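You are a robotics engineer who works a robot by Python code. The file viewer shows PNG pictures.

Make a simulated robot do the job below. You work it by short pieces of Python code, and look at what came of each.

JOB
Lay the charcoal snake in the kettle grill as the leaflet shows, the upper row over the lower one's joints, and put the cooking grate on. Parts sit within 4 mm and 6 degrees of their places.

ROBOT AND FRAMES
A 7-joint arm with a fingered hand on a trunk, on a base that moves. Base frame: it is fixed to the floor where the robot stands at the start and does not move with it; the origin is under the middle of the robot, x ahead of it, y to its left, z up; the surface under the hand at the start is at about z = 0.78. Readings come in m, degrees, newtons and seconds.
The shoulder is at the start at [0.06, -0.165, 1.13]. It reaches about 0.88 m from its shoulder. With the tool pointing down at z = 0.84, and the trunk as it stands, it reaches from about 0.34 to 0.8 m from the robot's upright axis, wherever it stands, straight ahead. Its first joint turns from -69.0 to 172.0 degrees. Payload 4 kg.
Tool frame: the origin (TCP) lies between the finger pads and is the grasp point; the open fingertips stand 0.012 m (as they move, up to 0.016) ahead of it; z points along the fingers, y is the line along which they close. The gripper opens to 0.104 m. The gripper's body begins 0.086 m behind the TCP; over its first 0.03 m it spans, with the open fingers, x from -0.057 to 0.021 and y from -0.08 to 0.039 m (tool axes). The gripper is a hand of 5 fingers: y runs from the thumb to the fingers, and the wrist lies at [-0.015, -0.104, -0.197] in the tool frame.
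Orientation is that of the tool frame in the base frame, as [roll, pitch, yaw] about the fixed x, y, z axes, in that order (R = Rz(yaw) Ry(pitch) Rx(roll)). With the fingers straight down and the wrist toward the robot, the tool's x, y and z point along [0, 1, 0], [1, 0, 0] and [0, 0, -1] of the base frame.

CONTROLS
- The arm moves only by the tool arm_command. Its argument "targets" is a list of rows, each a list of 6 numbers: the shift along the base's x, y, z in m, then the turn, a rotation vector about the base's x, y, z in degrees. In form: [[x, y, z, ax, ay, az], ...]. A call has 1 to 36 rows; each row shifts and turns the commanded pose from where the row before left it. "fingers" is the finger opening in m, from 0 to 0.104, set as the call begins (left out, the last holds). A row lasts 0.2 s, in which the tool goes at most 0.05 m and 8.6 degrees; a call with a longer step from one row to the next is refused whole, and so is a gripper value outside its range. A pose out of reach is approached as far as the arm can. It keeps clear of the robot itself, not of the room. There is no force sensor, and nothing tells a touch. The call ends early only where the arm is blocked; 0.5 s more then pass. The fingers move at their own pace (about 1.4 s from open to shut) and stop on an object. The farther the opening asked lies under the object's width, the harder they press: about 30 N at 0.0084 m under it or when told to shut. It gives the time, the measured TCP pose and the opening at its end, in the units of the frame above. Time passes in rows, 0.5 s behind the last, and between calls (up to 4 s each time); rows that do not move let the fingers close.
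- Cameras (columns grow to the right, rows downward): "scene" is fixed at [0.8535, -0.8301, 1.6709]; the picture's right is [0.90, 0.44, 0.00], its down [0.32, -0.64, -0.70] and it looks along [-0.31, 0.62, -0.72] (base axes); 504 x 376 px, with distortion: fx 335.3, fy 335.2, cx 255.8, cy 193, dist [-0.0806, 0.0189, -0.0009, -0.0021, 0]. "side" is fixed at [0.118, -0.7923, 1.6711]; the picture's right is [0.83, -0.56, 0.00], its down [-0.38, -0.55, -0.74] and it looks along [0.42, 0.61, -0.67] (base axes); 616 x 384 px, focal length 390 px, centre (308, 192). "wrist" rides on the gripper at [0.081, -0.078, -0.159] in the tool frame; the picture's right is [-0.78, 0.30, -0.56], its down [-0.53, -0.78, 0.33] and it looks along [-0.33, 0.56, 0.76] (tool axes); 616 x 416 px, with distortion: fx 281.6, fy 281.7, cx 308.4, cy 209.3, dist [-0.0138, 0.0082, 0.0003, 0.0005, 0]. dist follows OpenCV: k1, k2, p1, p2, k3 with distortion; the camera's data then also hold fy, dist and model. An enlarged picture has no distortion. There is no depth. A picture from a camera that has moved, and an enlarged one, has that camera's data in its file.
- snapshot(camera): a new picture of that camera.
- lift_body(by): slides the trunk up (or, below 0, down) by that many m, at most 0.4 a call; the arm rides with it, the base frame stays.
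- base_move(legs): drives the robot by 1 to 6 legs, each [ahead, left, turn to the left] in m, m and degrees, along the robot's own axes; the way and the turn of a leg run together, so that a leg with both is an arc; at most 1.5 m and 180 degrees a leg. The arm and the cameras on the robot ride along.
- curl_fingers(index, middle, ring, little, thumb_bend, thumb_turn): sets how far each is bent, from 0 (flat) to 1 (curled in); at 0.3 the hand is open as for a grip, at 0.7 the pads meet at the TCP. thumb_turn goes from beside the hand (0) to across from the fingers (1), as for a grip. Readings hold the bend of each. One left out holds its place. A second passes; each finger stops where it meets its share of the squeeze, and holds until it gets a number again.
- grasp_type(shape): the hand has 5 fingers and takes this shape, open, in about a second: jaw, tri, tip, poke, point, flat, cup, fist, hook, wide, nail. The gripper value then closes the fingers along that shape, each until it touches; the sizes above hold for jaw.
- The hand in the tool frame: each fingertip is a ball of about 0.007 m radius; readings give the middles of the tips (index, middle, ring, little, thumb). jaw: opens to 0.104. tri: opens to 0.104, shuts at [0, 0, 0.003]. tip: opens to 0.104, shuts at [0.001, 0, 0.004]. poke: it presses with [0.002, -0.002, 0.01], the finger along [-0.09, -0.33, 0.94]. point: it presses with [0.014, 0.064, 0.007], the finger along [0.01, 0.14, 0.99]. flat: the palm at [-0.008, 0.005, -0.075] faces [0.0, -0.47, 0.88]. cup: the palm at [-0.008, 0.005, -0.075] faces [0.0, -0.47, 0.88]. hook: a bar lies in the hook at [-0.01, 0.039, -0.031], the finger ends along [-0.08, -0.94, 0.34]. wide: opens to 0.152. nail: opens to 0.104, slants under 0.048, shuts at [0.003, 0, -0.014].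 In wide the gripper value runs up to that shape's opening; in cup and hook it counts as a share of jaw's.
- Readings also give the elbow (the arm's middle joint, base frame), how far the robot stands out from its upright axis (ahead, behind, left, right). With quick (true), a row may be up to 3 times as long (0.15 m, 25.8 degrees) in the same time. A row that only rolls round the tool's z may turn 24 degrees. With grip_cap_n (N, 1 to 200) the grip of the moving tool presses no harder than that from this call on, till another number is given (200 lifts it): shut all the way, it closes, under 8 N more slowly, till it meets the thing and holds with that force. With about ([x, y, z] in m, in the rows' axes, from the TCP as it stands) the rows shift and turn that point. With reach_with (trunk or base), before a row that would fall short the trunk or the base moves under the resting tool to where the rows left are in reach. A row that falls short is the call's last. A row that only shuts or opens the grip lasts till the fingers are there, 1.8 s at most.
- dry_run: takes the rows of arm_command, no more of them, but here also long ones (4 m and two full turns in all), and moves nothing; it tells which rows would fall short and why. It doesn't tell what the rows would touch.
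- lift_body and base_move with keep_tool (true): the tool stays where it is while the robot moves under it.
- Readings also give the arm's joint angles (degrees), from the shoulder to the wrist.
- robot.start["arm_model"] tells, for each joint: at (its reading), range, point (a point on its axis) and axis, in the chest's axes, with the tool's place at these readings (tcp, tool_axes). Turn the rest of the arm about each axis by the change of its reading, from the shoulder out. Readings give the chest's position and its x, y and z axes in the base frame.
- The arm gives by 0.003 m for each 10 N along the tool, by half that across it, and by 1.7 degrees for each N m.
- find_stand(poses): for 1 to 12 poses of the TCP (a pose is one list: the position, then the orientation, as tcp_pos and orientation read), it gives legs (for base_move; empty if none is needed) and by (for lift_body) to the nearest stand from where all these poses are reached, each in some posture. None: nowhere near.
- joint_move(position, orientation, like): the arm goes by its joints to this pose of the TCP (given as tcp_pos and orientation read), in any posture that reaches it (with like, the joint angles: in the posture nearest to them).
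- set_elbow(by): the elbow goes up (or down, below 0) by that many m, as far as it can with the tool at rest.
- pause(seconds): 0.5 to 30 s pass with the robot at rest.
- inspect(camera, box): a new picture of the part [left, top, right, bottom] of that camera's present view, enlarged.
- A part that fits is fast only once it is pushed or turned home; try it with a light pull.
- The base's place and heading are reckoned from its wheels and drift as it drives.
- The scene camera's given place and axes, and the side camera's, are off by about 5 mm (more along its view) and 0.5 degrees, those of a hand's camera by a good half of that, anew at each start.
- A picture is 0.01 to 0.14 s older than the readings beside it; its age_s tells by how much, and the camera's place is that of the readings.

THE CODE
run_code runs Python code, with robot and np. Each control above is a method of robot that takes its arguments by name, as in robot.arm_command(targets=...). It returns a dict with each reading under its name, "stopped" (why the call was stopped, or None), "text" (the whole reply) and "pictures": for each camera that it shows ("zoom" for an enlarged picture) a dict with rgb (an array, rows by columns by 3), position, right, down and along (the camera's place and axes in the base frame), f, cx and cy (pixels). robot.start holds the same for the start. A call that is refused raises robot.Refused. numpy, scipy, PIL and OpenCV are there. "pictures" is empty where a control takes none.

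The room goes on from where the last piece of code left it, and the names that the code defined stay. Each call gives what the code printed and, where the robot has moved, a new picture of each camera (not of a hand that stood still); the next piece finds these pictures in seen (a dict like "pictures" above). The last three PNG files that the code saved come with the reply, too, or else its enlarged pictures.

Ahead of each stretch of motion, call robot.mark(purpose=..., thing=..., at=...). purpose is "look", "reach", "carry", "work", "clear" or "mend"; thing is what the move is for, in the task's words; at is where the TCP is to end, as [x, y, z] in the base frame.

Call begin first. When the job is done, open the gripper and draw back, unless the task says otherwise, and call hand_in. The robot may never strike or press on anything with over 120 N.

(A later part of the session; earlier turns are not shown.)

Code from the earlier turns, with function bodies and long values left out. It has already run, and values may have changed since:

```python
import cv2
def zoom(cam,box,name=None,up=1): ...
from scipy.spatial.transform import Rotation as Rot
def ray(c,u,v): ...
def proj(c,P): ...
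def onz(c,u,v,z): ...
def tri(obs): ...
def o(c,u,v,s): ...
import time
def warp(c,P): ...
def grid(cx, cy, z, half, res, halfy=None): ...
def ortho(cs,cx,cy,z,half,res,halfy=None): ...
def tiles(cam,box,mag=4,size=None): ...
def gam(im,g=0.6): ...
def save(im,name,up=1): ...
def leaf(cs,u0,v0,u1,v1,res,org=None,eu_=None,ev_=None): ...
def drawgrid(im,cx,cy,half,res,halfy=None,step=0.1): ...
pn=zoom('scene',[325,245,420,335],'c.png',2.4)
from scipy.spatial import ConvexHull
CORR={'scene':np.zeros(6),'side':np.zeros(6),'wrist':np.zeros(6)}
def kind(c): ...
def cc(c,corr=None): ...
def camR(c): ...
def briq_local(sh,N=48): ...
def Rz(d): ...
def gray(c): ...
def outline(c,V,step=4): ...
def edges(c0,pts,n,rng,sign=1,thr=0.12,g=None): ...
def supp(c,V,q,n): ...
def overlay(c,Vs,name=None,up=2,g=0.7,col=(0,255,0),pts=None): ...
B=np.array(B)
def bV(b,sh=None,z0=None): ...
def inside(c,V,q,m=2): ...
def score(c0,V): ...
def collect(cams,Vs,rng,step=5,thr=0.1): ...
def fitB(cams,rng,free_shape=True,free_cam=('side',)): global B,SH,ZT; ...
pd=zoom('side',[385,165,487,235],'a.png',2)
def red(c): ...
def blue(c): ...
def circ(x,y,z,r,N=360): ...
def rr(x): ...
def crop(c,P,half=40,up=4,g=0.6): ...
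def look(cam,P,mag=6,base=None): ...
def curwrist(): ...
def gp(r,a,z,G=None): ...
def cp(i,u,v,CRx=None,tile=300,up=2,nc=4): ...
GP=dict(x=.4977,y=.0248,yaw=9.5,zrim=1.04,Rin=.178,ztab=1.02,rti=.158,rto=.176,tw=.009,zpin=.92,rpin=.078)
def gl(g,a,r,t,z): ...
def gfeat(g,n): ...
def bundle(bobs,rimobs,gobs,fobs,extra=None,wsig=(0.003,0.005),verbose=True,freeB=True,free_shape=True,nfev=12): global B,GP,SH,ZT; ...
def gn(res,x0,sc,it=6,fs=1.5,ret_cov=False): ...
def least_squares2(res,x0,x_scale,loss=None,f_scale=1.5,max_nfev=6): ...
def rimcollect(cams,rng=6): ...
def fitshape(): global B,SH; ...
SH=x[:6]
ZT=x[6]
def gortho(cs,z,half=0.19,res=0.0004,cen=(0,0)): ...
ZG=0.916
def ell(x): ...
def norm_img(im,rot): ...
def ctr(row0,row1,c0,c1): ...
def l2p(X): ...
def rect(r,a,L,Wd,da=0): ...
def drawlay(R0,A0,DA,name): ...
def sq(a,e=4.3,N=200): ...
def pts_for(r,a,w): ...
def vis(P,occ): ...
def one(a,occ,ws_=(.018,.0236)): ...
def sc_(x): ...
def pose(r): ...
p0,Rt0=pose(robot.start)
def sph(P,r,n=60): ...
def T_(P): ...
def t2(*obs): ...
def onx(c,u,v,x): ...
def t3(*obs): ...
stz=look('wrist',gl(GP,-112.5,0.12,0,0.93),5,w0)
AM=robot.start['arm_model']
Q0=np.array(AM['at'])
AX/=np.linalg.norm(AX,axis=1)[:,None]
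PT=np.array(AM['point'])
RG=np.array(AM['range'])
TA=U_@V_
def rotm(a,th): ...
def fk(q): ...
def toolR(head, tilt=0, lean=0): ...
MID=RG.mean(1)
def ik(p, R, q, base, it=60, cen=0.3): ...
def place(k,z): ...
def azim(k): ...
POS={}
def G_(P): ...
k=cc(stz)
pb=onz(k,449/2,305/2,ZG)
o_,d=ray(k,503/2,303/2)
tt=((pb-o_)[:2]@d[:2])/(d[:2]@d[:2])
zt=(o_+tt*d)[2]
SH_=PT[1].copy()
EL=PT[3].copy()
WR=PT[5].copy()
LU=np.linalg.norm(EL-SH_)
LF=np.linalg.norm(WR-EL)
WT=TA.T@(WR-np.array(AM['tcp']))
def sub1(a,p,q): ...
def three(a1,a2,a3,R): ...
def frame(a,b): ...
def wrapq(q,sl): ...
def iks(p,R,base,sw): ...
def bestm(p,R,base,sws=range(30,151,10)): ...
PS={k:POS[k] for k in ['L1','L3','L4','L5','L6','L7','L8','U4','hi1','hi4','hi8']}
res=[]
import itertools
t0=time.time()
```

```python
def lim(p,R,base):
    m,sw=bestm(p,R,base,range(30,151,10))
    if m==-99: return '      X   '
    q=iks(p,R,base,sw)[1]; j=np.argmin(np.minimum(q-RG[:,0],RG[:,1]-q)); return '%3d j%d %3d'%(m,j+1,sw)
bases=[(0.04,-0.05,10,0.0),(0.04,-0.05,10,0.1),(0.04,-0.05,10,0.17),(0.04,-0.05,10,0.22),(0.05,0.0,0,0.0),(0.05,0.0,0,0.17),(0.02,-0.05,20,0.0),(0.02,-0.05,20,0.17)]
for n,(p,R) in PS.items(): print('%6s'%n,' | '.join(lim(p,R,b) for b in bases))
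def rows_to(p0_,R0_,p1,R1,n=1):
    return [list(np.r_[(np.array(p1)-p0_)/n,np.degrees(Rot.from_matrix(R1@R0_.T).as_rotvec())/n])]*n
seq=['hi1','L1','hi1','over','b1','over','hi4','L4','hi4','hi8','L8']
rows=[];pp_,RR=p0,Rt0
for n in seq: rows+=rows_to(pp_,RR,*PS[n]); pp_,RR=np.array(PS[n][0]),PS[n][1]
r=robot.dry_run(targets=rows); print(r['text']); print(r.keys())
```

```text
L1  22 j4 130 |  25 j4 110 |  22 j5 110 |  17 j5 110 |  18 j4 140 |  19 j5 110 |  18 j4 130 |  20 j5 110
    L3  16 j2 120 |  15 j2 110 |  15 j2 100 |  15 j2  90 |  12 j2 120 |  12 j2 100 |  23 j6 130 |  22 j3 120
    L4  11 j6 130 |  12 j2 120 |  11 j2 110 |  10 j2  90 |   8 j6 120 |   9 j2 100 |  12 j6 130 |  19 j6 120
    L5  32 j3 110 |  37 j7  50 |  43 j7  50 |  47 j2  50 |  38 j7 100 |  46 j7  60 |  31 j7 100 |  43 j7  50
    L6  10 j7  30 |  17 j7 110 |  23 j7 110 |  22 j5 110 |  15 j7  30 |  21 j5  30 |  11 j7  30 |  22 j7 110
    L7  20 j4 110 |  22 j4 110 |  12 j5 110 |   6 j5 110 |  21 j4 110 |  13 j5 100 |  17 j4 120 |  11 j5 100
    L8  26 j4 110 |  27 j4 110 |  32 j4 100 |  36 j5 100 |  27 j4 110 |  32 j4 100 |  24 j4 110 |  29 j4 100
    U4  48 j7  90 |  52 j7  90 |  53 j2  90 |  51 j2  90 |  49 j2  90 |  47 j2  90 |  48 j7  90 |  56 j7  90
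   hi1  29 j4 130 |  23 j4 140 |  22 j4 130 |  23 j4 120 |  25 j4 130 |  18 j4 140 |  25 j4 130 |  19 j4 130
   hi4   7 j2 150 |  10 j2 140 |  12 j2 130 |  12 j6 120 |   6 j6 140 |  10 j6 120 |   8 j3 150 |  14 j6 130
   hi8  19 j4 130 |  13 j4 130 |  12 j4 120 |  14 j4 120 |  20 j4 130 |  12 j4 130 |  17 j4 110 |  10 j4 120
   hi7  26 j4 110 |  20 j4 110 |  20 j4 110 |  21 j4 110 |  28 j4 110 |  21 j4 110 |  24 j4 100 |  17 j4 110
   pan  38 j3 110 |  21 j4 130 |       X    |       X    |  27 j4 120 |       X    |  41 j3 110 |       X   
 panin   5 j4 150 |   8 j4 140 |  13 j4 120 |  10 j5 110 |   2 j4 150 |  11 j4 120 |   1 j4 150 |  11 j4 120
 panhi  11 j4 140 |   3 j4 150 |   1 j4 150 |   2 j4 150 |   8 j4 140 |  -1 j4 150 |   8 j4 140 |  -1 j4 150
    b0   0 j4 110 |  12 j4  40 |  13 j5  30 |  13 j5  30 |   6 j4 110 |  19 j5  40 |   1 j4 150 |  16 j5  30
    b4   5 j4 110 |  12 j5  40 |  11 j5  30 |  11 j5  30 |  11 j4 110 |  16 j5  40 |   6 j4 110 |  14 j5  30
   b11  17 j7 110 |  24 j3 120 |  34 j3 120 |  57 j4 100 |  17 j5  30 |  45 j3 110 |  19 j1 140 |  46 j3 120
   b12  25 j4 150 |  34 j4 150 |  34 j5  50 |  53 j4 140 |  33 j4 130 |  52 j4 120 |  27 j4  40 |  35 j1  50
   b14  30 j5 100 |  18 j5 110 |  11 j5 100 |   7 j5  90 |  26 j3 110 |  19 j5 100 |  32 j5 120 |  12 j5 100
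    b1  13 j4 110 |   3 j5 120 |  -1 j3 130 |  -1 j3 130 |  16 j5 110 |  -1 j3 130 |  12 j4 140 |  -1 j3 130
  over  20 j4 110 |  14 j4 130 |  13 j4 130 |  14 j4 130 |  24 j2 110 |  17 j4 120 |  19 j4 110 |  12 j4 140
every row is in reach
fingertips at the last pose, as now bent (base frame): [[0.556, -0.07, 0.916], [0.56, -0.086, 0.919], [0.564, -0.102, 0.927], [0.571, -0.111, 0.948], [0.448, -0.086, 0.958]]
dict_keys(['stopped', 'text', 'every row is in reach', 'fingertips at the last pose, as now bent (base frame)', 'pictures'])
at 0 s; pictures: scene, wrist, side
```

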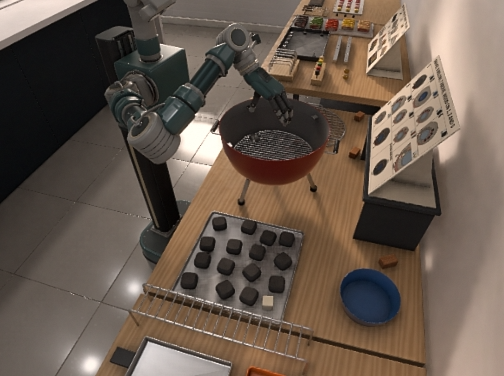

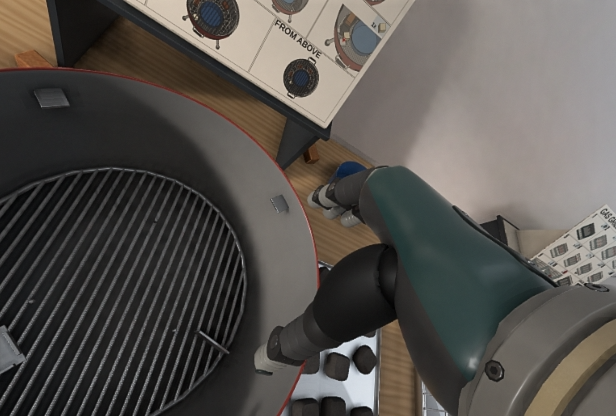

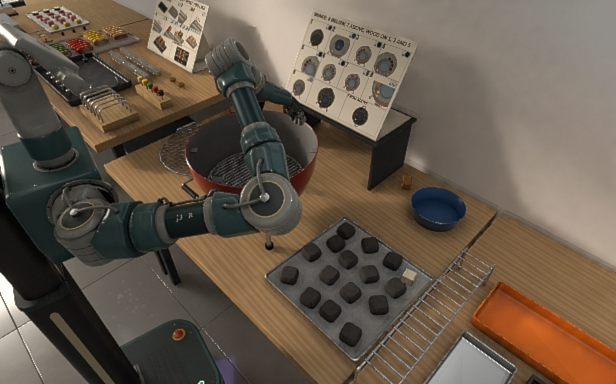

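```python
from scipy.spatial.transform import Slerp
ODO=np.zeros(3)  # world = Rz(ODO[2]) @ reported + ODO[:2]
def to_world(p,R): return Rz(ODO[2])@p+[ODO[0],ODO[1],0],Rz(ODO[2])@R
LAST=robot.start
def cur(): return to_world(*pose(LAST))
def path(wps,start=None,vmax=0.045,wmax=8.0,acc=0.016,vend=0.004,v0=0.008):
    # wps: (p,R,blend radius[,speed cap on the leg to it])
    p,R=start or cur(); P=[np.array(p)]+[np.array(w[0],float) for w in wps]; RS=Rot.from_matrix([R]+[w[1] for w in wps]); n=len(wps)
    L=[max(np.linalg.norm(P[i+1]-P[i]),0.002*np.degrees((RS[i+1]*RS[i].inv()).magnitude()),1e-5) for i in range(n)]; cum=np.r_[0,np.cumsum(L)]
    s=np.linspace(0,cum[-1],600); sl=Slerp(cum,RS); lin=lambda t:np.stack([np.interp(t,cum,np.array(P)[:,k]) for k in range(3)],-1)
    X=lin(s); Q=sl(s); Qm=Q.as_matrix()
    for i in range(1,n):
        b=min(wps[i-1][2] if len(wps[i-1])>2 else 0,L[i-1]*.5,L[i]*.5)
        if b<=0: continue
        m=np.abs(s-cum[i])<b
        if not m.any(): continue
        u=((s[m]-cum[i]+b)/(2*b))[:,None]; A,C=lin(cum[i]-b),lin(cum[i]+b); X[m]=(1-u)**2*A+2*u*(1-u)*P[i]+u*u*C
        ra=(sl(cum[i]-b)*RS[i].inv()).as_rotvec(); rc=(sl(cum[i]+b)*RS[i].inv()).as_rotvec(); Qm[m]=(Rot.from_rotvec((1-u)**2*ra+u*u*rc)*RS[i]).as_matrix()
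    Q=Rot.from_matrix(Qm); dl=np.linalg.norm(np.diff(X,axis=0),axis=1); da=np.degrees((Q[1:]*Q[:-1].inv()).magnitude()); ds=np.maximum(np.maximum(dl,da*vmax/wmax),1e-9)
    cap=np.array([min(vmax,wps[j][3]) if len(wps[j])>3 else vmax for j in np.clip(np.searchsorted(cum,s,'right')-1,0,n-1)]); v=cap.copy(); v[0]=min(v[0],v0); v[-1]=min(v[-1],vend)
    for i in range(1,len(v)): v[i]=min(v[i],np.sqrt(v[i-1]**2+2*acc*ds[i-1]))
    for i in range(len(v)-2,-1,-1): v[i]=min(v[i],np.sqrt(v[i+1]**2+2*acc*0.7*ds[i]))
    T=np.r_[0,np.cumsum(ds/((v[1:]+v[:-1])/2))]; N=max(1,int(np.ceil(T[-1]))); t=np.linspace(0,T[-1],N+1); si=np.interp(t,T,np.arange(len(s)))
    Xo=np.stack([np.interp(si,np.arange(len(s)),X[:,k]) for k in range(3)],1); Qo=Slerp(np.arange(len(s)),Q)(si)
    return Xo,Qo
def torows(X,Q):
    Ri=Rz(-ODO[2]); return np.c_[np.diff(X,axis=0)@Ri.T,np.degrees((Q[1:]*Q[:-1].inv()).as_rotvec())@Ri.T].round(5).tolist()
def show(r=None):
    r=r or LAST; p,R=to_world(*pose(r)); print('t',r['clock'],'tcp',p,'gap',r['finger_gap'],'stopped',r['stopped'],'q',r['joint angles'],'elb',r['elbow'])
def go(wps,fingers=None,extra=0,cap=None,**kw):
    global LAST
    X,Q=path(wps,**kw); rows=torows(X,Q)+[[0]*6]*extra
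    while rows:
        a={'targets':rows[:36]}; rows=rows[36:]
        if fingers is not None: a['fingers']=float(fingers); fingers=None
        if cap is not None: a['grip_cap_n']=cap
        LAST=robot.arm_command(**a)
        if LAST['stopped']: print(LAST['text']); break
    p,R=cur(); print('rows',len(X)-1,'err mm',((p-X[-1])*1000).round(1),'deg',np.degrees((Rot.from_matrix(R)*Q[-1].inv()).as_rotvec()).round(2)); show(); return LAST
def dry(wps,start=None):
    p,R=start or cur(); rows=[]
    for w in wps:
        rows+=torows(np.array([p,w[0]]),Rot.from_matrix([R,w[1]])); p,R=np.array(w[0]),w[1]
    return robot.dry_run(targets=rows)['text']
def mark(purpose,thing,at):
    a=Rz(-ODO[2])@(np.array(at)-[ODO[0],ODO[1],0]); robot.mark(purpose=purpose,thing=thing,at=[round(float(v),4) for v in a])
# clearance model
def seg(a,b,ra,rb,n=4): return [np.r_[np.array(a)+(np.array(b)-a)*t,ra+(rb-ra)*t] for t in np.linspace(0,1,n)]
W7=np.array([-0.015,-0.1044,-0.1973]); A7=np.array([0,0.6046,0.7965]); N7=np.array([0,-0.7965,0.6046])
BODY=[]
for x,y,z in [(0.011,0.02,-0.079),(-0.011,0.025,-0.077),(-0.03,0.022,-0.078),(-0.047,0.015,-0.08)]: BODY+=seg((x,y,z),(-0.015+(x+0.018)*0.6,-0.04,-0.116),0.0125,0.016,5)
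for ax_,r in [(0.082,0.026),(0.058,0.032),(0.04,0.033)]:
    BODY+=[np.r_[W7+A7*ax_+r*(np.cos(t)*N7+np.sin(t)*np.array([1,0,0])),0.006] for t in np.arange(16)*np.pi/8]
BODY+=[np.r_[W7,0.058],np.r_[0.085,-0.084,-0.168,0.021]]+seg((0.02,-0.07,-0.15),(0.075,-0.08,-0.165),0.007,0.007)
BODY=np.array(BODY)
def hand_jaw(g):
    y=g/2+0.007; f=(0.104-g)/0.104; S=[]
    S+=seg((0,-y,0.003),(0,-0.0535+0.033*f,-0.018+0.004*f),0.008,0.0095,4)+seg((0,-0.0535+0.033*f,-0.018),(0,-0.042+0.012*f,-0.05),0.0095,0.012)+seg((0,-0.042+0.012*f,-0.05),(0,-0.028,-0.085),0.012,0.017)
    for x,zt,pip,mcp in [(0.0065,0.003,(0.011,0.039-0.012*f,-0.038),(0.011,0.02,-0.079)),(-0.011,0.004,(-0.011,0.0627-0.03*f,-0.041+0.008*f),(-0.011,0.025,-0.077)),(-0.028,0,(-0.03,0.053-0.025*f,-0.042+0.005*f),(-0.03,0.022,-0.078)),(-0.043,-0.019+0.007*f,(-0.045,0.036-0.012*f,-0.046),(-0.047,0.015,-0.08))]:
        S+=seg((x,y,zt),pip,0.007,0.0095,6)+seg(pip,mcp,0.0095,0.011)
    return np.vstack([S,BODY])
def dpoly(r,z,poly):
    P=np.c_[r,z]; best=np.full(len(P),9.)
    for a,b in zip(poly[:-1],poly[1:]):
        a=np.array(a);d=np.array(b)-a; t=np.clip((P-a)@d/(d@d),0,1); best=np.minimum(best,np.linalg.norm(P-a-t[:,None]*d,axis=1))
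    return best
def dbox(P,c,yaw,half):
    q=np.abs((P-c)@Rz(yaw))-half; return np.linalg.norm(np.maximum(q,0),axis=1)+np.minimum(q.max(1),0)
from scipy.spatial import cKDTree
def _bsurf():
    L=briq_local(SH,120).reshape(6,120,3); S=[L[i]+(L[i+1]-L[i])*t for i in range(5) for t in np.linspace(0,1,6)]; S+=[L[5]*[t,t,1] for t in np.linspace(0.05,1,14)]
    return cKDTree(np.vstack(S)),ConvexHull(briq_local(SH)).equations
BT,BE=_bsurf()
def dbriq(P,c,yaw):
    q=(P-c)@Rz(yaw); d=BT.query(q)[0]; return np.where((q@BE[:,:3].T+BE[:,3]).max(1)<0,-d,d)
BOWL=[(0,0.80),(0.10,0.858),(0.141,0.9),(0.152,0.916),(0.163,0.94),(0.169,0.96),(0.174,0.98),(0.177,1.0),(0.181,1.039)]
ENV={'tray':set(range(15)),'placed':{},'pan':None,'boxes':{}}
def clear(p,R,S,skip=()):
    P=p+S[:,:3]@R.T; r=S[:,3]; out={}; rr=np.hypot(P[:,0]-GP['x'],P[:,1]-GP['y'])
    out['bowl']=dpoly(rr,P[:,2],BOWL)-0.001-r
    out['tab']=np.min([dbox(P,gl(GP,a,0.169,0,1.018),a+GP['yaw'],[0.01,0.01,0.0015]) for a in (45,135,-45,-135)],0)-r
    out['hndl']=np.min([dbox(P,gl(GP,a,0.2,0,1.0),a+GP['yaw'],[0.02,0.045,0.012]) for a in (0,180)],0)-r
    out['stop']=dbox(P,gl(GP,-111.5,0.12,0,0.9285),-111.5+GP['yaw'],[0.0225,0.001,0.0128])-r
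    out['holder']=dbox(P,gl(GP,139.5,0.115,0,0.922),139.5+GP['yaw'],[0.02,0.02,0.007])-r
    out['floor']=np.where((rr<0.18)&(P[:,2]>0.87),P[:,2]-ZG,P[:,2]-0.784)-r
    if ENV['pan'] is not None:
        x,y,z=ENV['pan']; out['pan']=dpoly(np.hypot(P[:,0]-x,P[:,1]-y),P[:,2]-z,[(0,0.001),(0.0695,0.001),(0.0815,0.049)])-0.001-r
    for i in ENV['tray']:
        c=np.r_[B[i,:2],ZT+0.015]
        if np.linalg.norm(p-c)<0.2: out['b%d'%i]=dbriq(P,c,B[i,2])-r
    for n,(c,yw) in ENV['placed'].items():
        if np.linalg.norm(p-c)<0.2: out[n]=dbriq(P,c,yw)-r
    for n,(c,yw,h) in ENV['boxes'].items(): out[n]=dbox(P,np.array(c),yw,h)-r
    return {k:float(v.min()) for k,v in out.items() if k not in skip}
def worst(X,Q,S,skip=(),n=4,sub=3):
    w={}; t=np.linspace(0,len(X)-1,(len(X)-1)*sub+1); Xs=np.stack([np.interp(t,np.arange(len(X)),X[:,k]) for k in range(3)],1); Rs=Slerp(np.arange(len(X)),Q)(t).as_matrix()
    for tt,p,R in zip(t,Xs,Rs):
        for k,v in clear(p,R,S,skip).items():
            if k not in w or v<w[k][0]: w[k]=(v,tt)
    return [(k,round(v*1000,1),round(tt,1)) for k,(v,tt) in sorted(w.items(),key=lambda x:x[1])[:n]]
ENV['boxes']['stand']=((0.90,0.12,0.88),10.5,[0.10,0.22,0.105]); ENV['boxes']['leaflet']=((0.90,0.12,1.11),10.5,[0.09,0.215,0.14]); ENV['boxes']['rack']=((0.58,-0.545,0.81),10.5,[0.25,0.05,0.035])
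def panV(x,y,z,Rp=None,N=96,dims=None):
    rt,rb,h=dims or PAND; V=np.vstack([circ(0,0,0,rb,N),circ(0,0,h,rt,N)]); return (V if Rp is None else V@Rp.T)+[x,y,z]
PAND=(0.0823,0.0703,0.05); x=np.array([0.943,-0.299,0.78,*PAND])
for rng in (25,6):
    ob=[]
    for c in (pn,pd):
        p,n=outline(cc(c),panV(*x[:3],dims=tuple(x[3:])),8); ob.append((cc(c),*edges(c,p,n,rng,-1,0.4,blue(c))))
    s=gn(lambda y:np.concatenate([supp(c,panV(*y[:3],dims=tuple(y[3:])),q,n) for c,q,n in ob]),x,[1e-3]*6); x=s.x
print(x,np.std(s.fun)); PAN0=x[:3].copy(); PAND=tuple(x[3:]); ENV['pan']=PAN0
```

```text
[ 0.9411 -0.3023  0.751   0.0824  0.0421  0.0779] 1.1861238270788366
at 0 s; pictures: none, as the robot has not moved
```

```python
ZTAB=0.7805
x=np.array([0.942,-0.301,0.0823,0.0703,0.05])
for rng in (15,5):
    ob=[]
    for c in (pn,pd):
        p,n=outline(cc(c),panV(x[0],x[1],ZTAB,dims=tuple(x[2:])),8); ob.append((cc(c),*edges(c,p,n,rng,-1,0.4,blue(c))))
    s=gn(lambda y:np.concatenate([supp(c,panV(y[0],y[1],ZTAB,dims=tuple(y[2:])),q,n) for c,q,n in ob]),x,[1e-3]*5); x=s.x
print(x,np.std(s.fun)); PAN0=np.r_[x[:2],ZTAB]; PAND=tuple(x[2:]); ENV['pan']=PAN0
overlay(pn,[panV(*PAN0),panV(*PAN0)[96:]],'a.png')
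def pan_grasp(C,head,lean,depth=0.019):
    h=PAND[2]-depth; r=PAND[1]+(PAND[0]-PAND[1])*h/PAND[2]-0.001; R=toolR(head,0,lean)
    P=np.array(C)+Rz(head)@[-r,0,h]; return P-R@[-0.004,0,0.003],R
pg,Rg=pan_grasp(PAN0,0,13.5); print(pg)
st=(p0+[0.045,0,0],Rt0)
wp=[([0.76,-0.29,0.99],toolR(0,0,10),0.1),(pg-Rg[:,2]*0.07,Rg,0.03),(pg,Rg,0,0.02)]
X,Q=path(wp,start=st); print(len(X),worst(X,Q,hand_jaw(0.104),('pan',))); print(worst(X,Q,hand_jaw(0.04)))
for p,R in list(zip(X,Q.as_matrix()))[::3]: print(p,lim(p,R,(0.045,0.003,0,0)),lim(p,R,(0.06,0.003,0,0)))
for lean in (0,5,8,13.5):
    p,R=pan_grasp([GP['x'],GP['y'],ZG],0,lean); print(lean,sorted((round(v*1000),k) for k,v in clear(p,R,hand_jaw(0.03)).items())[:3],lim(p,R,(0.05,0,0,0.0)),lim(p,R,(0.05,0,0,0.1)))
```

```text
[ 0.9411 -0.3022  0.0824  0.0706  0.0482] 0.9254130033449287
[ 0.8636 -0.2982  0.8126]
18 [('floor', 3.9, np.float64(17.0)), ('bowl', 33.2, np.float64(4.0)), ('tab', 89.7, np.float64(2.7)), ('b7', 91.3, np.float64(14.7))]
[('pan', 6.8, np.float64(17.0)), ('floor', 11.4, np.float64(17.0)), ('bowl', 42.3, np.float64(3.7)), ('tab', 81.3, np.float64(3.3))]
[ 0.5639 -0.0593  1.1417]  36 j4 110  33 j4 110
[ 0.6132 -0.1173  1.1036]  38 j4 100  35 j4 100
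[ 0.6872 -0.2044  1.0463]  40 j7  90  41 j7  90
[ 0.7641 -0.2811  0.9807]  29 j7 100  32 j7 100
[ 0.8362 -0.2971  0.8936]  19 j7 120  25 j7 110
[ 0.8574 -0.2982  0.8384]  26 j3 120  24 j3 120
0 [(21, 'floor'), (24, 'holder'), (31, 'bowl')]   6 j4 150   9 j4 150
5 [(19, 'bowl'), (19, 'floor'), (23, 'holder')]   4 j4 150   7 j4 150
8 [(12, 'bowl'), (18, 'floor'), (22, 'holder')]   3 j4 150   6 j4 150
13.5 [(-2, 'bowl'), (16, 'floor'), (21, 'holder')]   1 j4 150   5 j4 150
at 0 s; pictures: a.png
```

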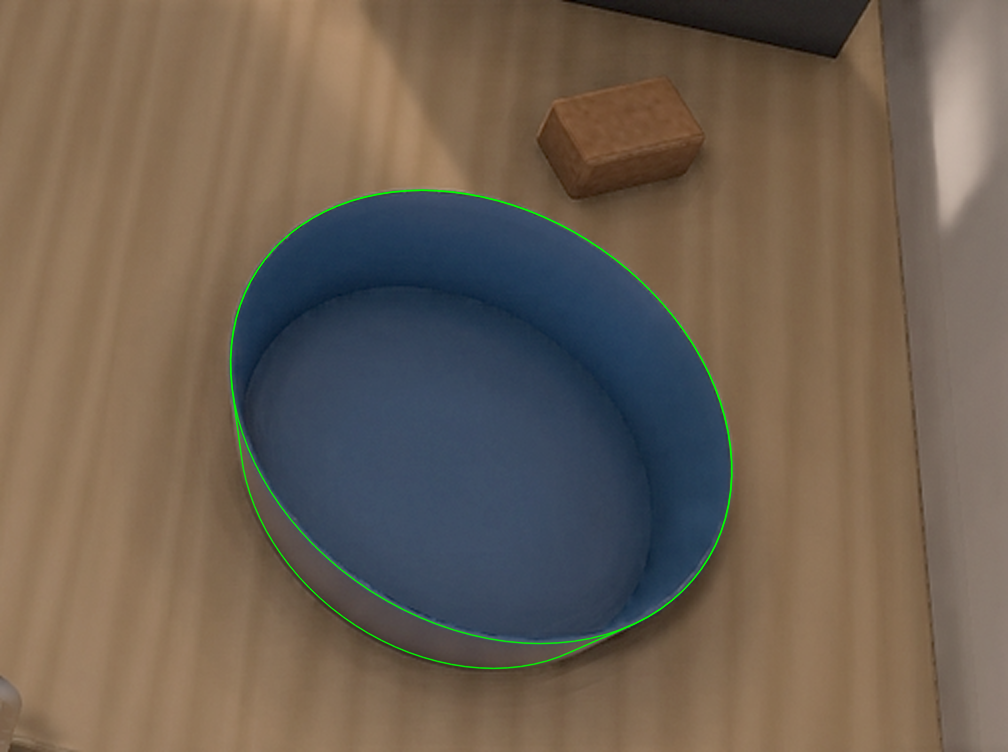

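```python
STAND=0; ODOS={0:np.zeros(3)}
def cc(c,corr=None,odos=None):
    if c.get('corrected'): return c
    kd=kind(c); k=(corr or CORR)[kd]
    if '_R' not in c: c['_R']=camR(c)
    R=c['_R']; R2=R@Rot.from_rotvec(k[3:]).as_matrix(); p=np.array(c['position'])+R@k[:3]
    if kd=='wrist' and c.get('stand',0):
        od=(odos or ODOS)[c['stand']]; Z=Rz(od[2]); p=Z@p+[od[0],od[1],0]; R2=Z@R2
    d=dict(c); d['position']=p; d['right'],d['down'],d['along']=R2.T; d['corrected']=True; d['_R']=R2
    return d
def zoom(cam,box,name=None,up=1):
    r=robot.inspect(camera=cam,box=[int(b) for b in box]); z=r['pictures']['zoom']; z['stand']=STAND
    if name: save(z['rgb'],name,up)
    return z
def curwrist():
    c=robot.snapshot(camera='wrist')['pictures']['wrist']; c['stand']=STAND; return c
mark('reach','water pan',pg)
LAST=robot.base_move(legs=[[0.05,0,0]]); print(LAST['text'])
STAND=1; ODOS[1]=np.zeros(3)
V1=tiles('wrist',[0,60,400,416],2.2); V1f=curwrist()
```

```text
clock: 1.6
tcp_pos: [0.5679, -0.0593, 1.1408]
orientation: [-179.8, 0.0, 89.9]
finger_gap: 0.1039
shape: jaw
bend: [0.3, 0.3, 0.3, 0.3, 0.3, 0.97]
fingertips: [[0.0068, 0.0584, 0.0025], [-0.0105, 0.0593, 0.0043], [-0.0287, 0.059, 0.0], [-0.0434, 0.057, -0.019], [0.0002, -0.059, 0.0019]]
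joint angles: [100.9, 35.4, -65.0, 108.2, -107.7, 104.6, -114.1]
elbow: [0.389, -0.3489, 1.1936]
trunk travel left (down, up): [-0.625, 0.285]
robot x, y, heading: [0.0449, -0.0011, -0.0]
stands out: [0.595, 0.24, 0.24, 0.424]
chest position: [0.0512, -0.0019, 1.1298]
chest axes: [[1.0, -0.0004, -0.0026], [0.0004, 1.0, 0.0021], [0.0026, -0.0021, 1.0]]
at 2 s; pictures: scene, wrist, side, 102_zoom.png, 103_zoom.png, 104_zoom.png
```

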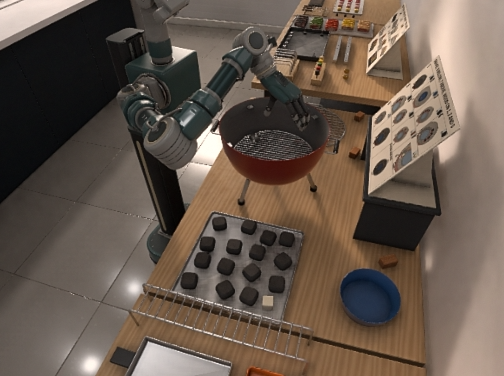

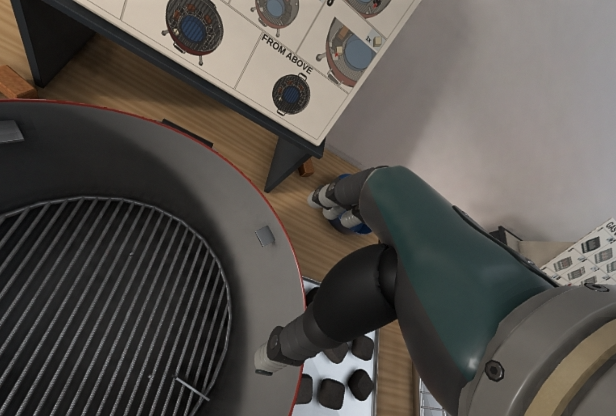

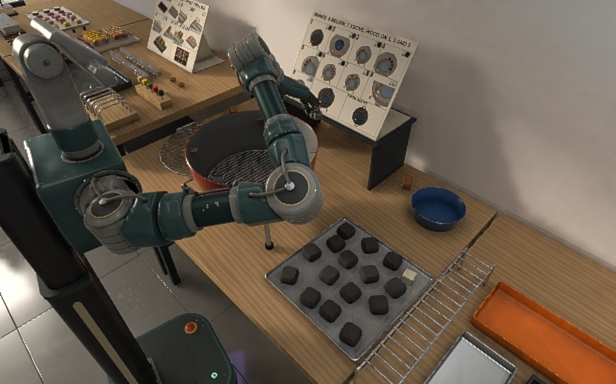

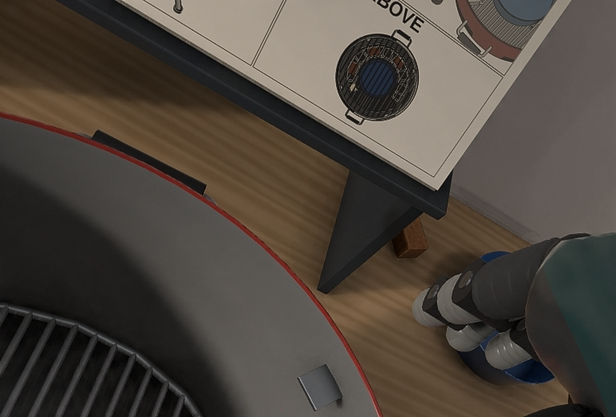

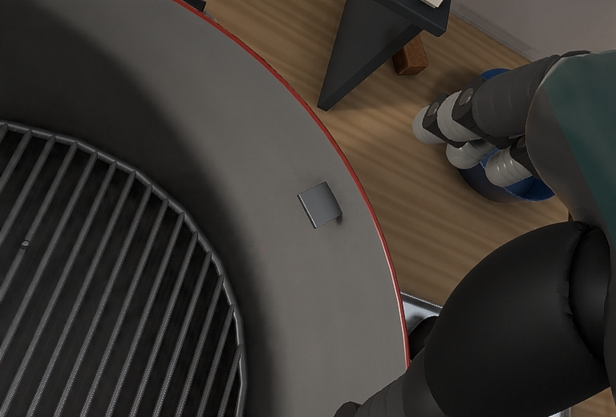

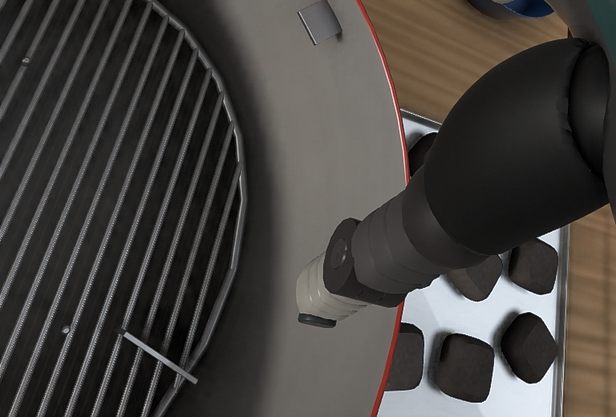

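```python
def occl_hand(k,P,tool,S,m=0.004):
    if S is None: return np.zeros(len(P),bool)
    C=tool[0]+S[:,:3]@tool[1].T-k['position']; r=S[:,3]+m; keep=np.linalg.norm(C,axis=1)>r+0.004; C,r=C[keep],r[keep]
    D=P-k['position']; L=np.linalg.norm(D,axis=1); D=D/L[:,None]; t=D@C.T; d2=(C*C).sum(1)[None]-t*t
    return ((d2<r*r)&(t>0)&(t<L[:,None])).any(1)
def occl_bowl(k,P,m=0.004):
    o_=k['position']; t=np.linspace(0,0.97,60)[None,:,None]; X=o_+(P-o_)[:,None]*t; rr=np.hypot(X[...,0]-GP['x'],X[...,1]-GP['y'])
    bw=np.interp(X[...,2],[b[1] for b in BOWL],[b[0] for b in BOWL]); inz=(X[...,2]<GP['zrim']+m)&(X[...,2]>0.82)
    ins=np.hypot(P[:,0]-GP['x'],P[:,1]-GP['y'])<0.18
    return np.where(ins&(P[:,2]>0.88),(inz&(rr>bw-m)).any(1),(inz&(rr<bw+m+0.002)).any(1))
def back(k,q,cen):
    # points on the rays through q at the range of cen
    d=np.c_[(q[:,0]-k['cx'])/k['f'],(q[:,1]-k['cy'])/k['f'],np.ones(len(q))]@camR(k).T; d/=np.linalg.norm(d,axis=1)[:,None]
    return k['position']+d*np.linalg.norm(cen-k['position'])
def front(k,V,m=0.02): return np.min(((V-k['position'])@camR(k))[:,2])>m
def get_briq(c0,V,others,rmm,tool=None,S=None,step=6,thr=0.12,sign=1):
    k=cc(c0)
    if not front(k,V): return None
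    cen=V.mean(0); H,W=c0['rgb'].shape[:2]; uv=proj(k,V)
    if uv[:,0].max()<0 or uv[:,0].min()>W or uv[:,1].max()<0 or uv[:,1].min()>H: return None
    ppm=k['f']/((cen-k['position'])@camR(k)[:,2]); rng=max(2.5,rmm*ppm/1000); p,n=outline(k,V,step); X=back(k,p,cen)
    ok=~occl_bowl(k,X)
    if tool is not None: ok&=~occl_hand(k,X,tool,S)
    for V2 in others:
        if front(k,V2) and np.linalg.norm(V2.mean(0)-cen)<0.13: ok&=~inside(k,V2,p,rng*0.7)
    if ok.sum()<5: return None
    q,nn=edges(c0,p[ok],n[ok],rng,sign,thr)
    return (q,nn) if len(q)>=5 else None
def get_rim(c0,rmm,tool=None,S=None):
    k=cc(c0); V=circ(GP['x'],GP['y'],GP['zrim'],GP['Rin'],240); Vo=circ(GP['x'],GP['y'],GP['zrim'],GP['Rin']+0.001,240); Vn=np.roll(V,-1,0)
    dep=((V-k['position'])@camR(k))[:,2]; ok=dep>0.05
    if tool is not None: ok&=~occl_hand(k,V,tool,S)
    if ok.sum()<5: return None
    idx=np.where(ok)[0]; p=proj(k,V[idx]); t=proj(k,Vn[idx])-proj(k,np.roll(V,1,0)[idx]); n=np.c_[t[:,1],-t[:,0]]; n/=np.linalg.norm(n,axis=1)[:,None]; n*=np.sign(np.sum(n*(proj(k,Vo[idx])-p),1))[:,None]
    out=[]
    for i,pp_,nn in zip(idx,p,n):
        q,_=edges(c0,pp_[None],nn[None],max(3,rmm*k['f']/dep[i]/1000),1,0.5,red(c0))
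        if len(q): out.append((i,*q[0],*nn))
    return np.array(out) if len(out)>3 else None
BAR=dict(z=0.9142,pitch=0.0119,r=0.00175)
def barP(g,j,x,bar=None):
    bar=bar or BAR; return np.c_[x,j*bar['pitch'],np.zeros(len(x))]@Rz(g['yaw']).T+[g['x'],g['y'],bar['z']]
def get_bars(c0,rmm,tool=None,S=None,block=None):
    k=cc(c0); J,Xs=np.meshgrid(np.arange(-11,12),np.arange(-0.13,0.131,0.02)); J,Xs=J.ravel(),Xs.ravel(); ok=np.hypot(Xs,J*0.0119)<0.133; J,Xs=J[ok],Xs[ok]; P=barP(GP,J,Xs)
    dep=((P-k['position'])@camR(k))[:,2]; ok=(dep>0.05)&~occl_bowl(k,P)
    if tool is not None: ok&=~occl_hand(k,P,tool,S)
    for a,r_,m in ((-111.5,0.12,0.035),(139.5,0.115,0.04)): ok&=np.linalg.norm(P-gl(GP,a,r_,0,ZG),axis=1)>m
    if ok.sum()<4: return None
    J,Xs,P,dep=J[ok],Xs[ok],P[ok],dep[ok]; p=proj(k,P); t=proj(k,barP(GP,J,Xs+0.002))-p; n=np.c_[t[:,1],-t[:,0]]; n/=np.linalg.norm(n,axis=1)[:,None]; out=[]
    ok=np.ones(len(p),bool)
    for V in (block or []):
        if front(k,V,0.005): ok&=~inside(k,V,p,25)
    for i in np.where(ok)[0]:
        ppm=k['f']/dep[i]; w=BAR['r']*ppm; rg=max(2,min(rmm/1000,0.004)*ppm)
        a,_=edges(c0,(p[i]+n[i]*w)[None],n[i][None],rg,-1,0.12); b,_=edges(c0,(p[i]-n[i]*w)[None],n[i][None],rg,1,0.12)
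        if len(a) and len(b) and 1.5*w<np.linalg.norm(a-b)<3.0*w: out.append((J[i],Xs[i],*((a[0]+b[0])/2),*n[i]))
    return np.array(out) if len(out)>3 else None
def gather(cams,rmm,S,block=None,bars=True,tray=True):
    tool=cur(); ob=[]; Vs={i:bV(B[i]) for i in ENV['tray']}
    for c0 in cams:
        w=kind(c0)=='wrist'; r=get_rim(c0,rmm,tool,S)
        if r is not None: ob.append(('rim',c0,r))
        if bars:
            r=get_bars(c0,rmm,tool,S,block)
            if r is not None: ob.append(('bar',c0,r))
        for i,V in (Vs.items() if tray else []):
            r=get_briq(c0,V,[v for j,v in Vs.items() if j!=i],rmm,tool,S,8,0.25)
            if r is not None: ob.append(('b',c0,(i,*r)))
    return ob
def obres(ob,C,g=None,Vs=None,bar=None):
    g=g or GP; out=[]; Vr=circ(g['x'],g['y'],g['zrim'],g['Rin'],240)
    for t,c0,d in ob:
        k=C(c0)
        if t=='rim': out.append(np.sum((proj(k,Vr[d[:,0].astype(int)])-d[:,1:3])*d[:,3:5],1))
        elif t=='bar': out.append(np.sum((proj(k,barP(g,d[:,0],d[:,1],bar))-d[:,2:4])*d[:,4:6],1))
        elif t=='b': out.append(supp(k,Vs[d[0]] if Vs is not None else bV(B[d[0]]),d[1],d[2]))
    return out
def summary(ob,rs):
    return {t:(sum(len(r) for o_,r in zip(ob,rs) if o_[0]==t),round(float(np.median(np.abs(np.concatenate([r for o_,r in zip(ob,rs) if o_[0]==t])))),2)) for t in set(o_[0] for o_ in ob)}
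def fit_odo(cams,S,rms=(5,2,1),**kw):
    global ODO
    for rmm in rms:
        ob=gather(cams,rmm,S,**kw); Vs={i:bV(B[i]) for i in ENV['tray']}
        s=gn(lambda x:np.concatenate(obres(ob,lambda c:cc(c,None,{**ODOS,STAND:x}),None,Vs)),ODOS[STAND],[1e-3,1e-3,.1],5,1.0); ODOS[STAND]=s.x; ODO=s.x.copy()
    print('odo',ODO,summary(ob,obres(ob,cc))); return ob
ob1=fit_odo(V1,hand_jaw(0.104))
```

```text
odo [ 0.0006  0.0017 -0.0573] {'b': (70, 0.19), 'bar': (327, 0.18), 'rim': (198, 0.14)}
at 2 s; pictures: none, as the robot has not moved
```

```python
wp=[([0.76,-0.285,1.0],toolR(0,0,10),0.1),(pg-Rg[:,2]*0.055,Rg)]
print(dry(wp+[(pg,Rg)]))
X,Q=path(wp); print(worst(X,Q,hand_jaw(0.104)))
go(wp,fingers=0.04); print(LAST['fingertips'],LAST['bend'])
```

```text
every row is in reach
fingertips at the last pose, as now bent (base frame): [[0.919, -0.292, 0.824], [0.92, -0.309, 0.823], [0.919, -0.326, 0.827], [0.913, -0.341, 0.845], [0.805, -0.298, 0.798]]
[('bowl', 35.5, np.float64(4.0)), ('pan', 56.8, np.float64(14.0)), ('floor', 57.4, np.float64(14.0)), ('tab', 91.5, np.float64(2.7))]
rows 14 err mm [-0.   0.1 -0.6] deg [-0.    0.2   0.34]
t 5.6 tcp [ 0.8507 -0.2981  0.8655] gap 0.0396 stopped None q [74.5, 36.8, -73.7, 49.4, -117.5, 37.9, -162.4] elb [0.3847, -0.3547, 1.0586]
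[[0.006, 0.0273, 0.0041], [-0.011, 0.0263, 0.0025], [-0.027, 0.0279, -0.0006], [-0.0435, 0.0299, -0.0115], [-0.0002, -0.0284, 0.0031]] [0.55, 0.55, 0.55, 0.55, 0.56, 1.0]
at 6 s; pictures: scene, wrist, side
```

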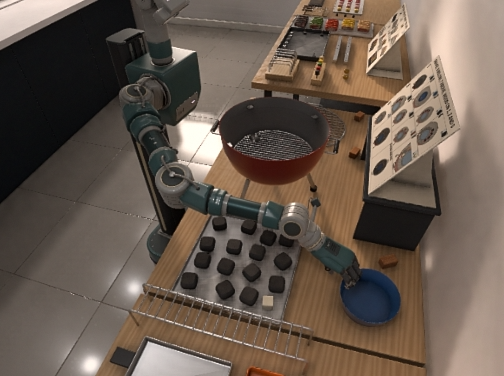

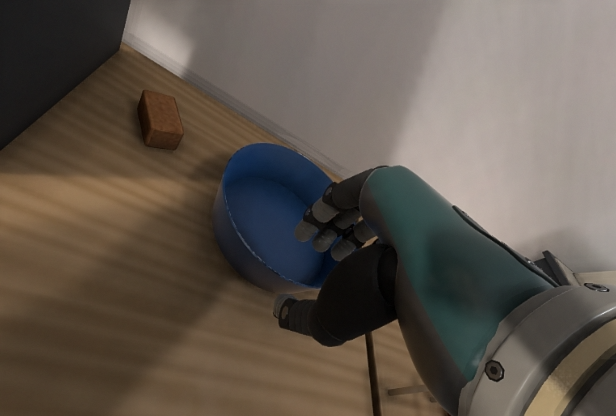

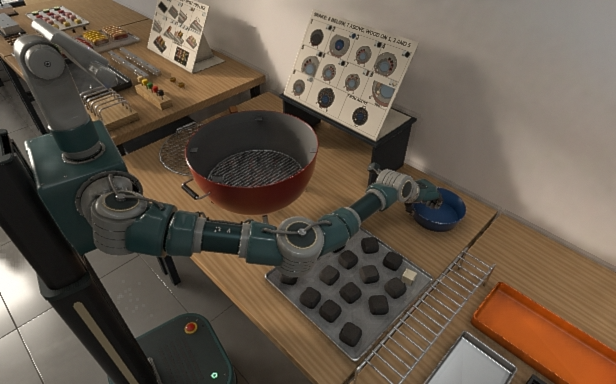

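```python
def tipS(r=None):
    r=r or LAST; p,R=to_world(*pose(r)); return [sph(p+R@np.array(t),0.007 if i<4 else 0.008,200) for i,t in enumerate(r['fingertips'])]
V2=[zoom('wrist',[195,130,400,330]),zoom('wrist',[90,20,250,160])]
overlay(V2[0],[panV(*PAN0),panV(*PAN0)[96:]]+tipS(),'a.png')
h2=look('scene',cur()[0]+[0,0,0.02]); overlay(h2,tipS()+[panV(*PAN0)],'b.png'); T2=(LAST,h2,look('side',cur()[0]))
SD1=tiles('side',[180,105,325,200],5); SDh=look('side',gl(GP,139.5,.115,0,.92),10); SCh=look('scene',gl(GP,139.5,.115,0,.92),10)
SDg=tiles('side',[150,80,330,185],5)
save(np.vstack([cv2.resize(gam(SDh['rgb']),None,fx=1.6,fy=1.6,interpolation=cv2.INTER_CUBIC),cv2.resize(gam(SCh['rgb']),(986,736),interpolation=cv2.INTER_CUBIC)]),'c.png')
```

```text
at 6 s; pictures: a.png, b.png, c.png
```

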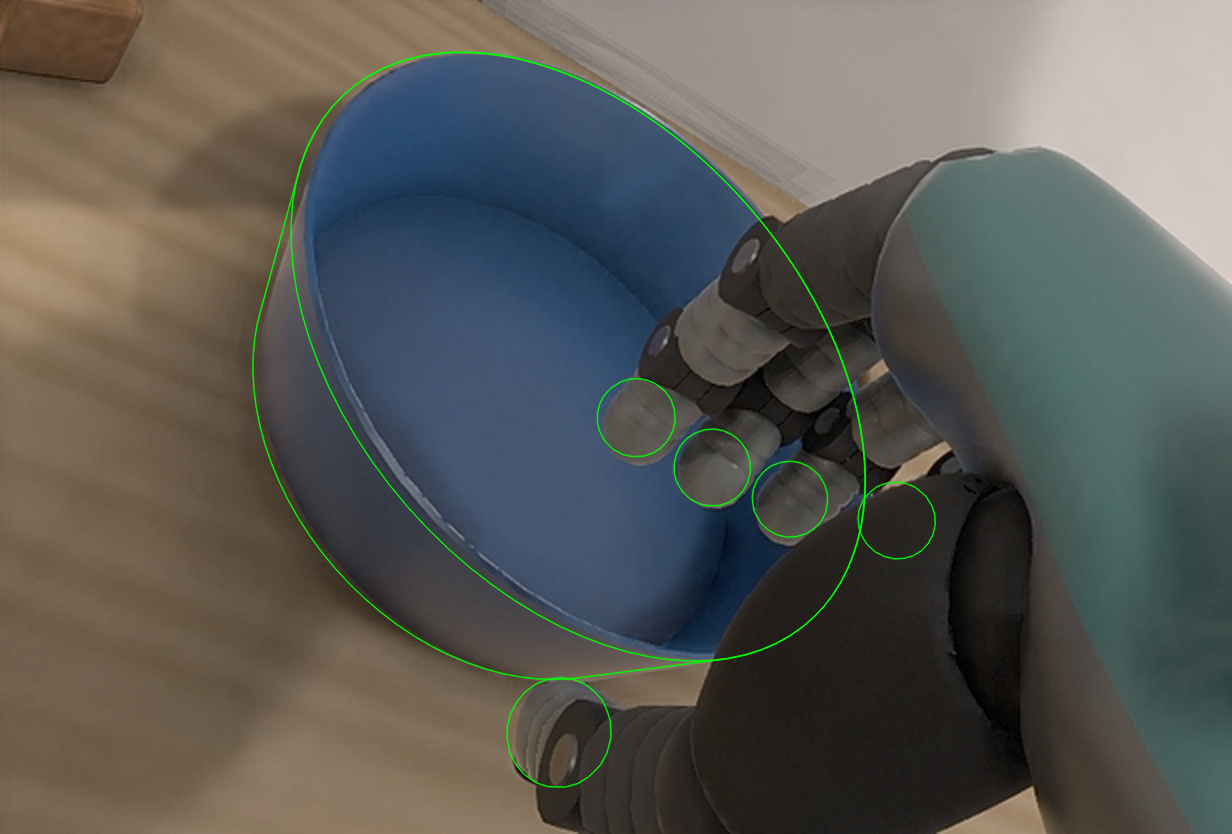

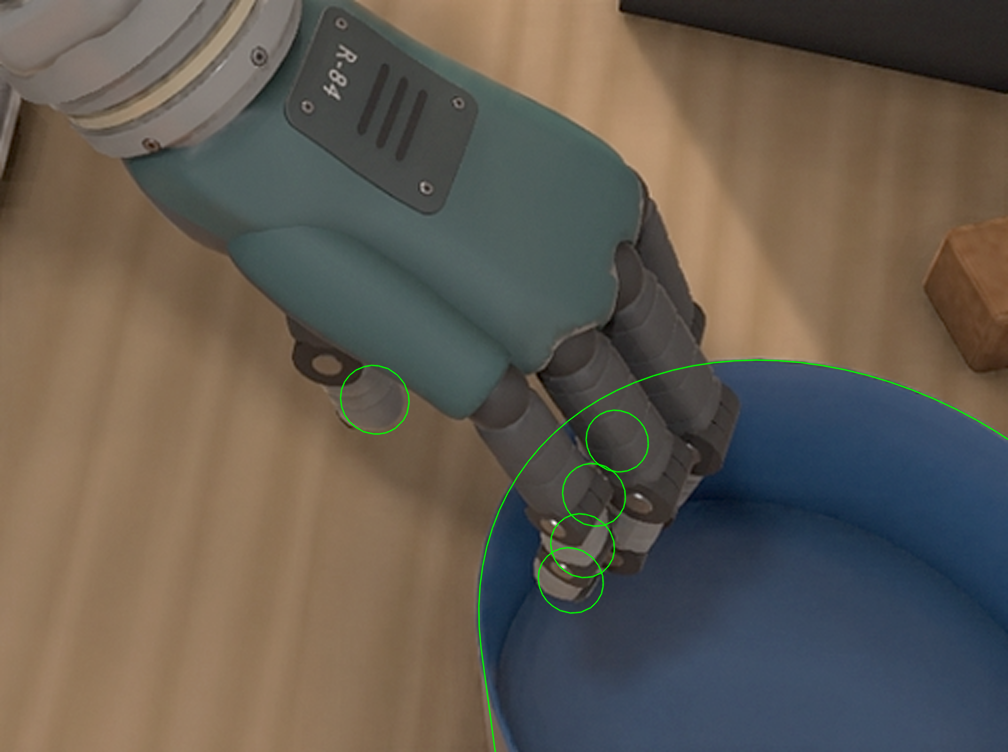

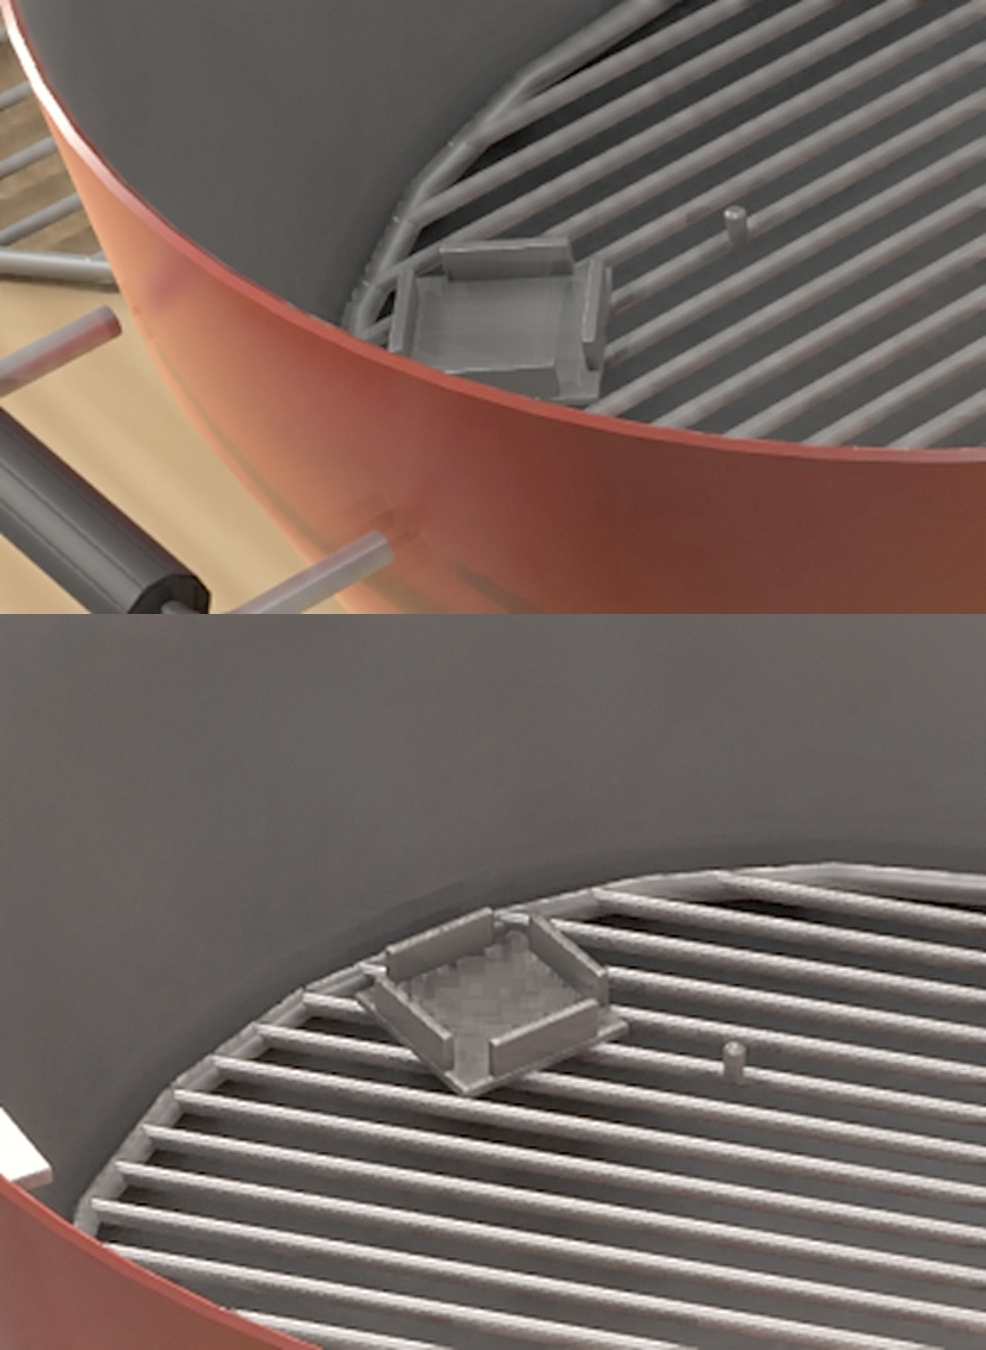

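```python
h2d=look('side',cur()[0]+[-0.06,0,0.08]); save(gam(h2d['rgb']),'a.png',2); save(gam(V2[1]['rgb']),'b.png',2)
```

```text
at 6 s; pictures: a.png, b.png
```

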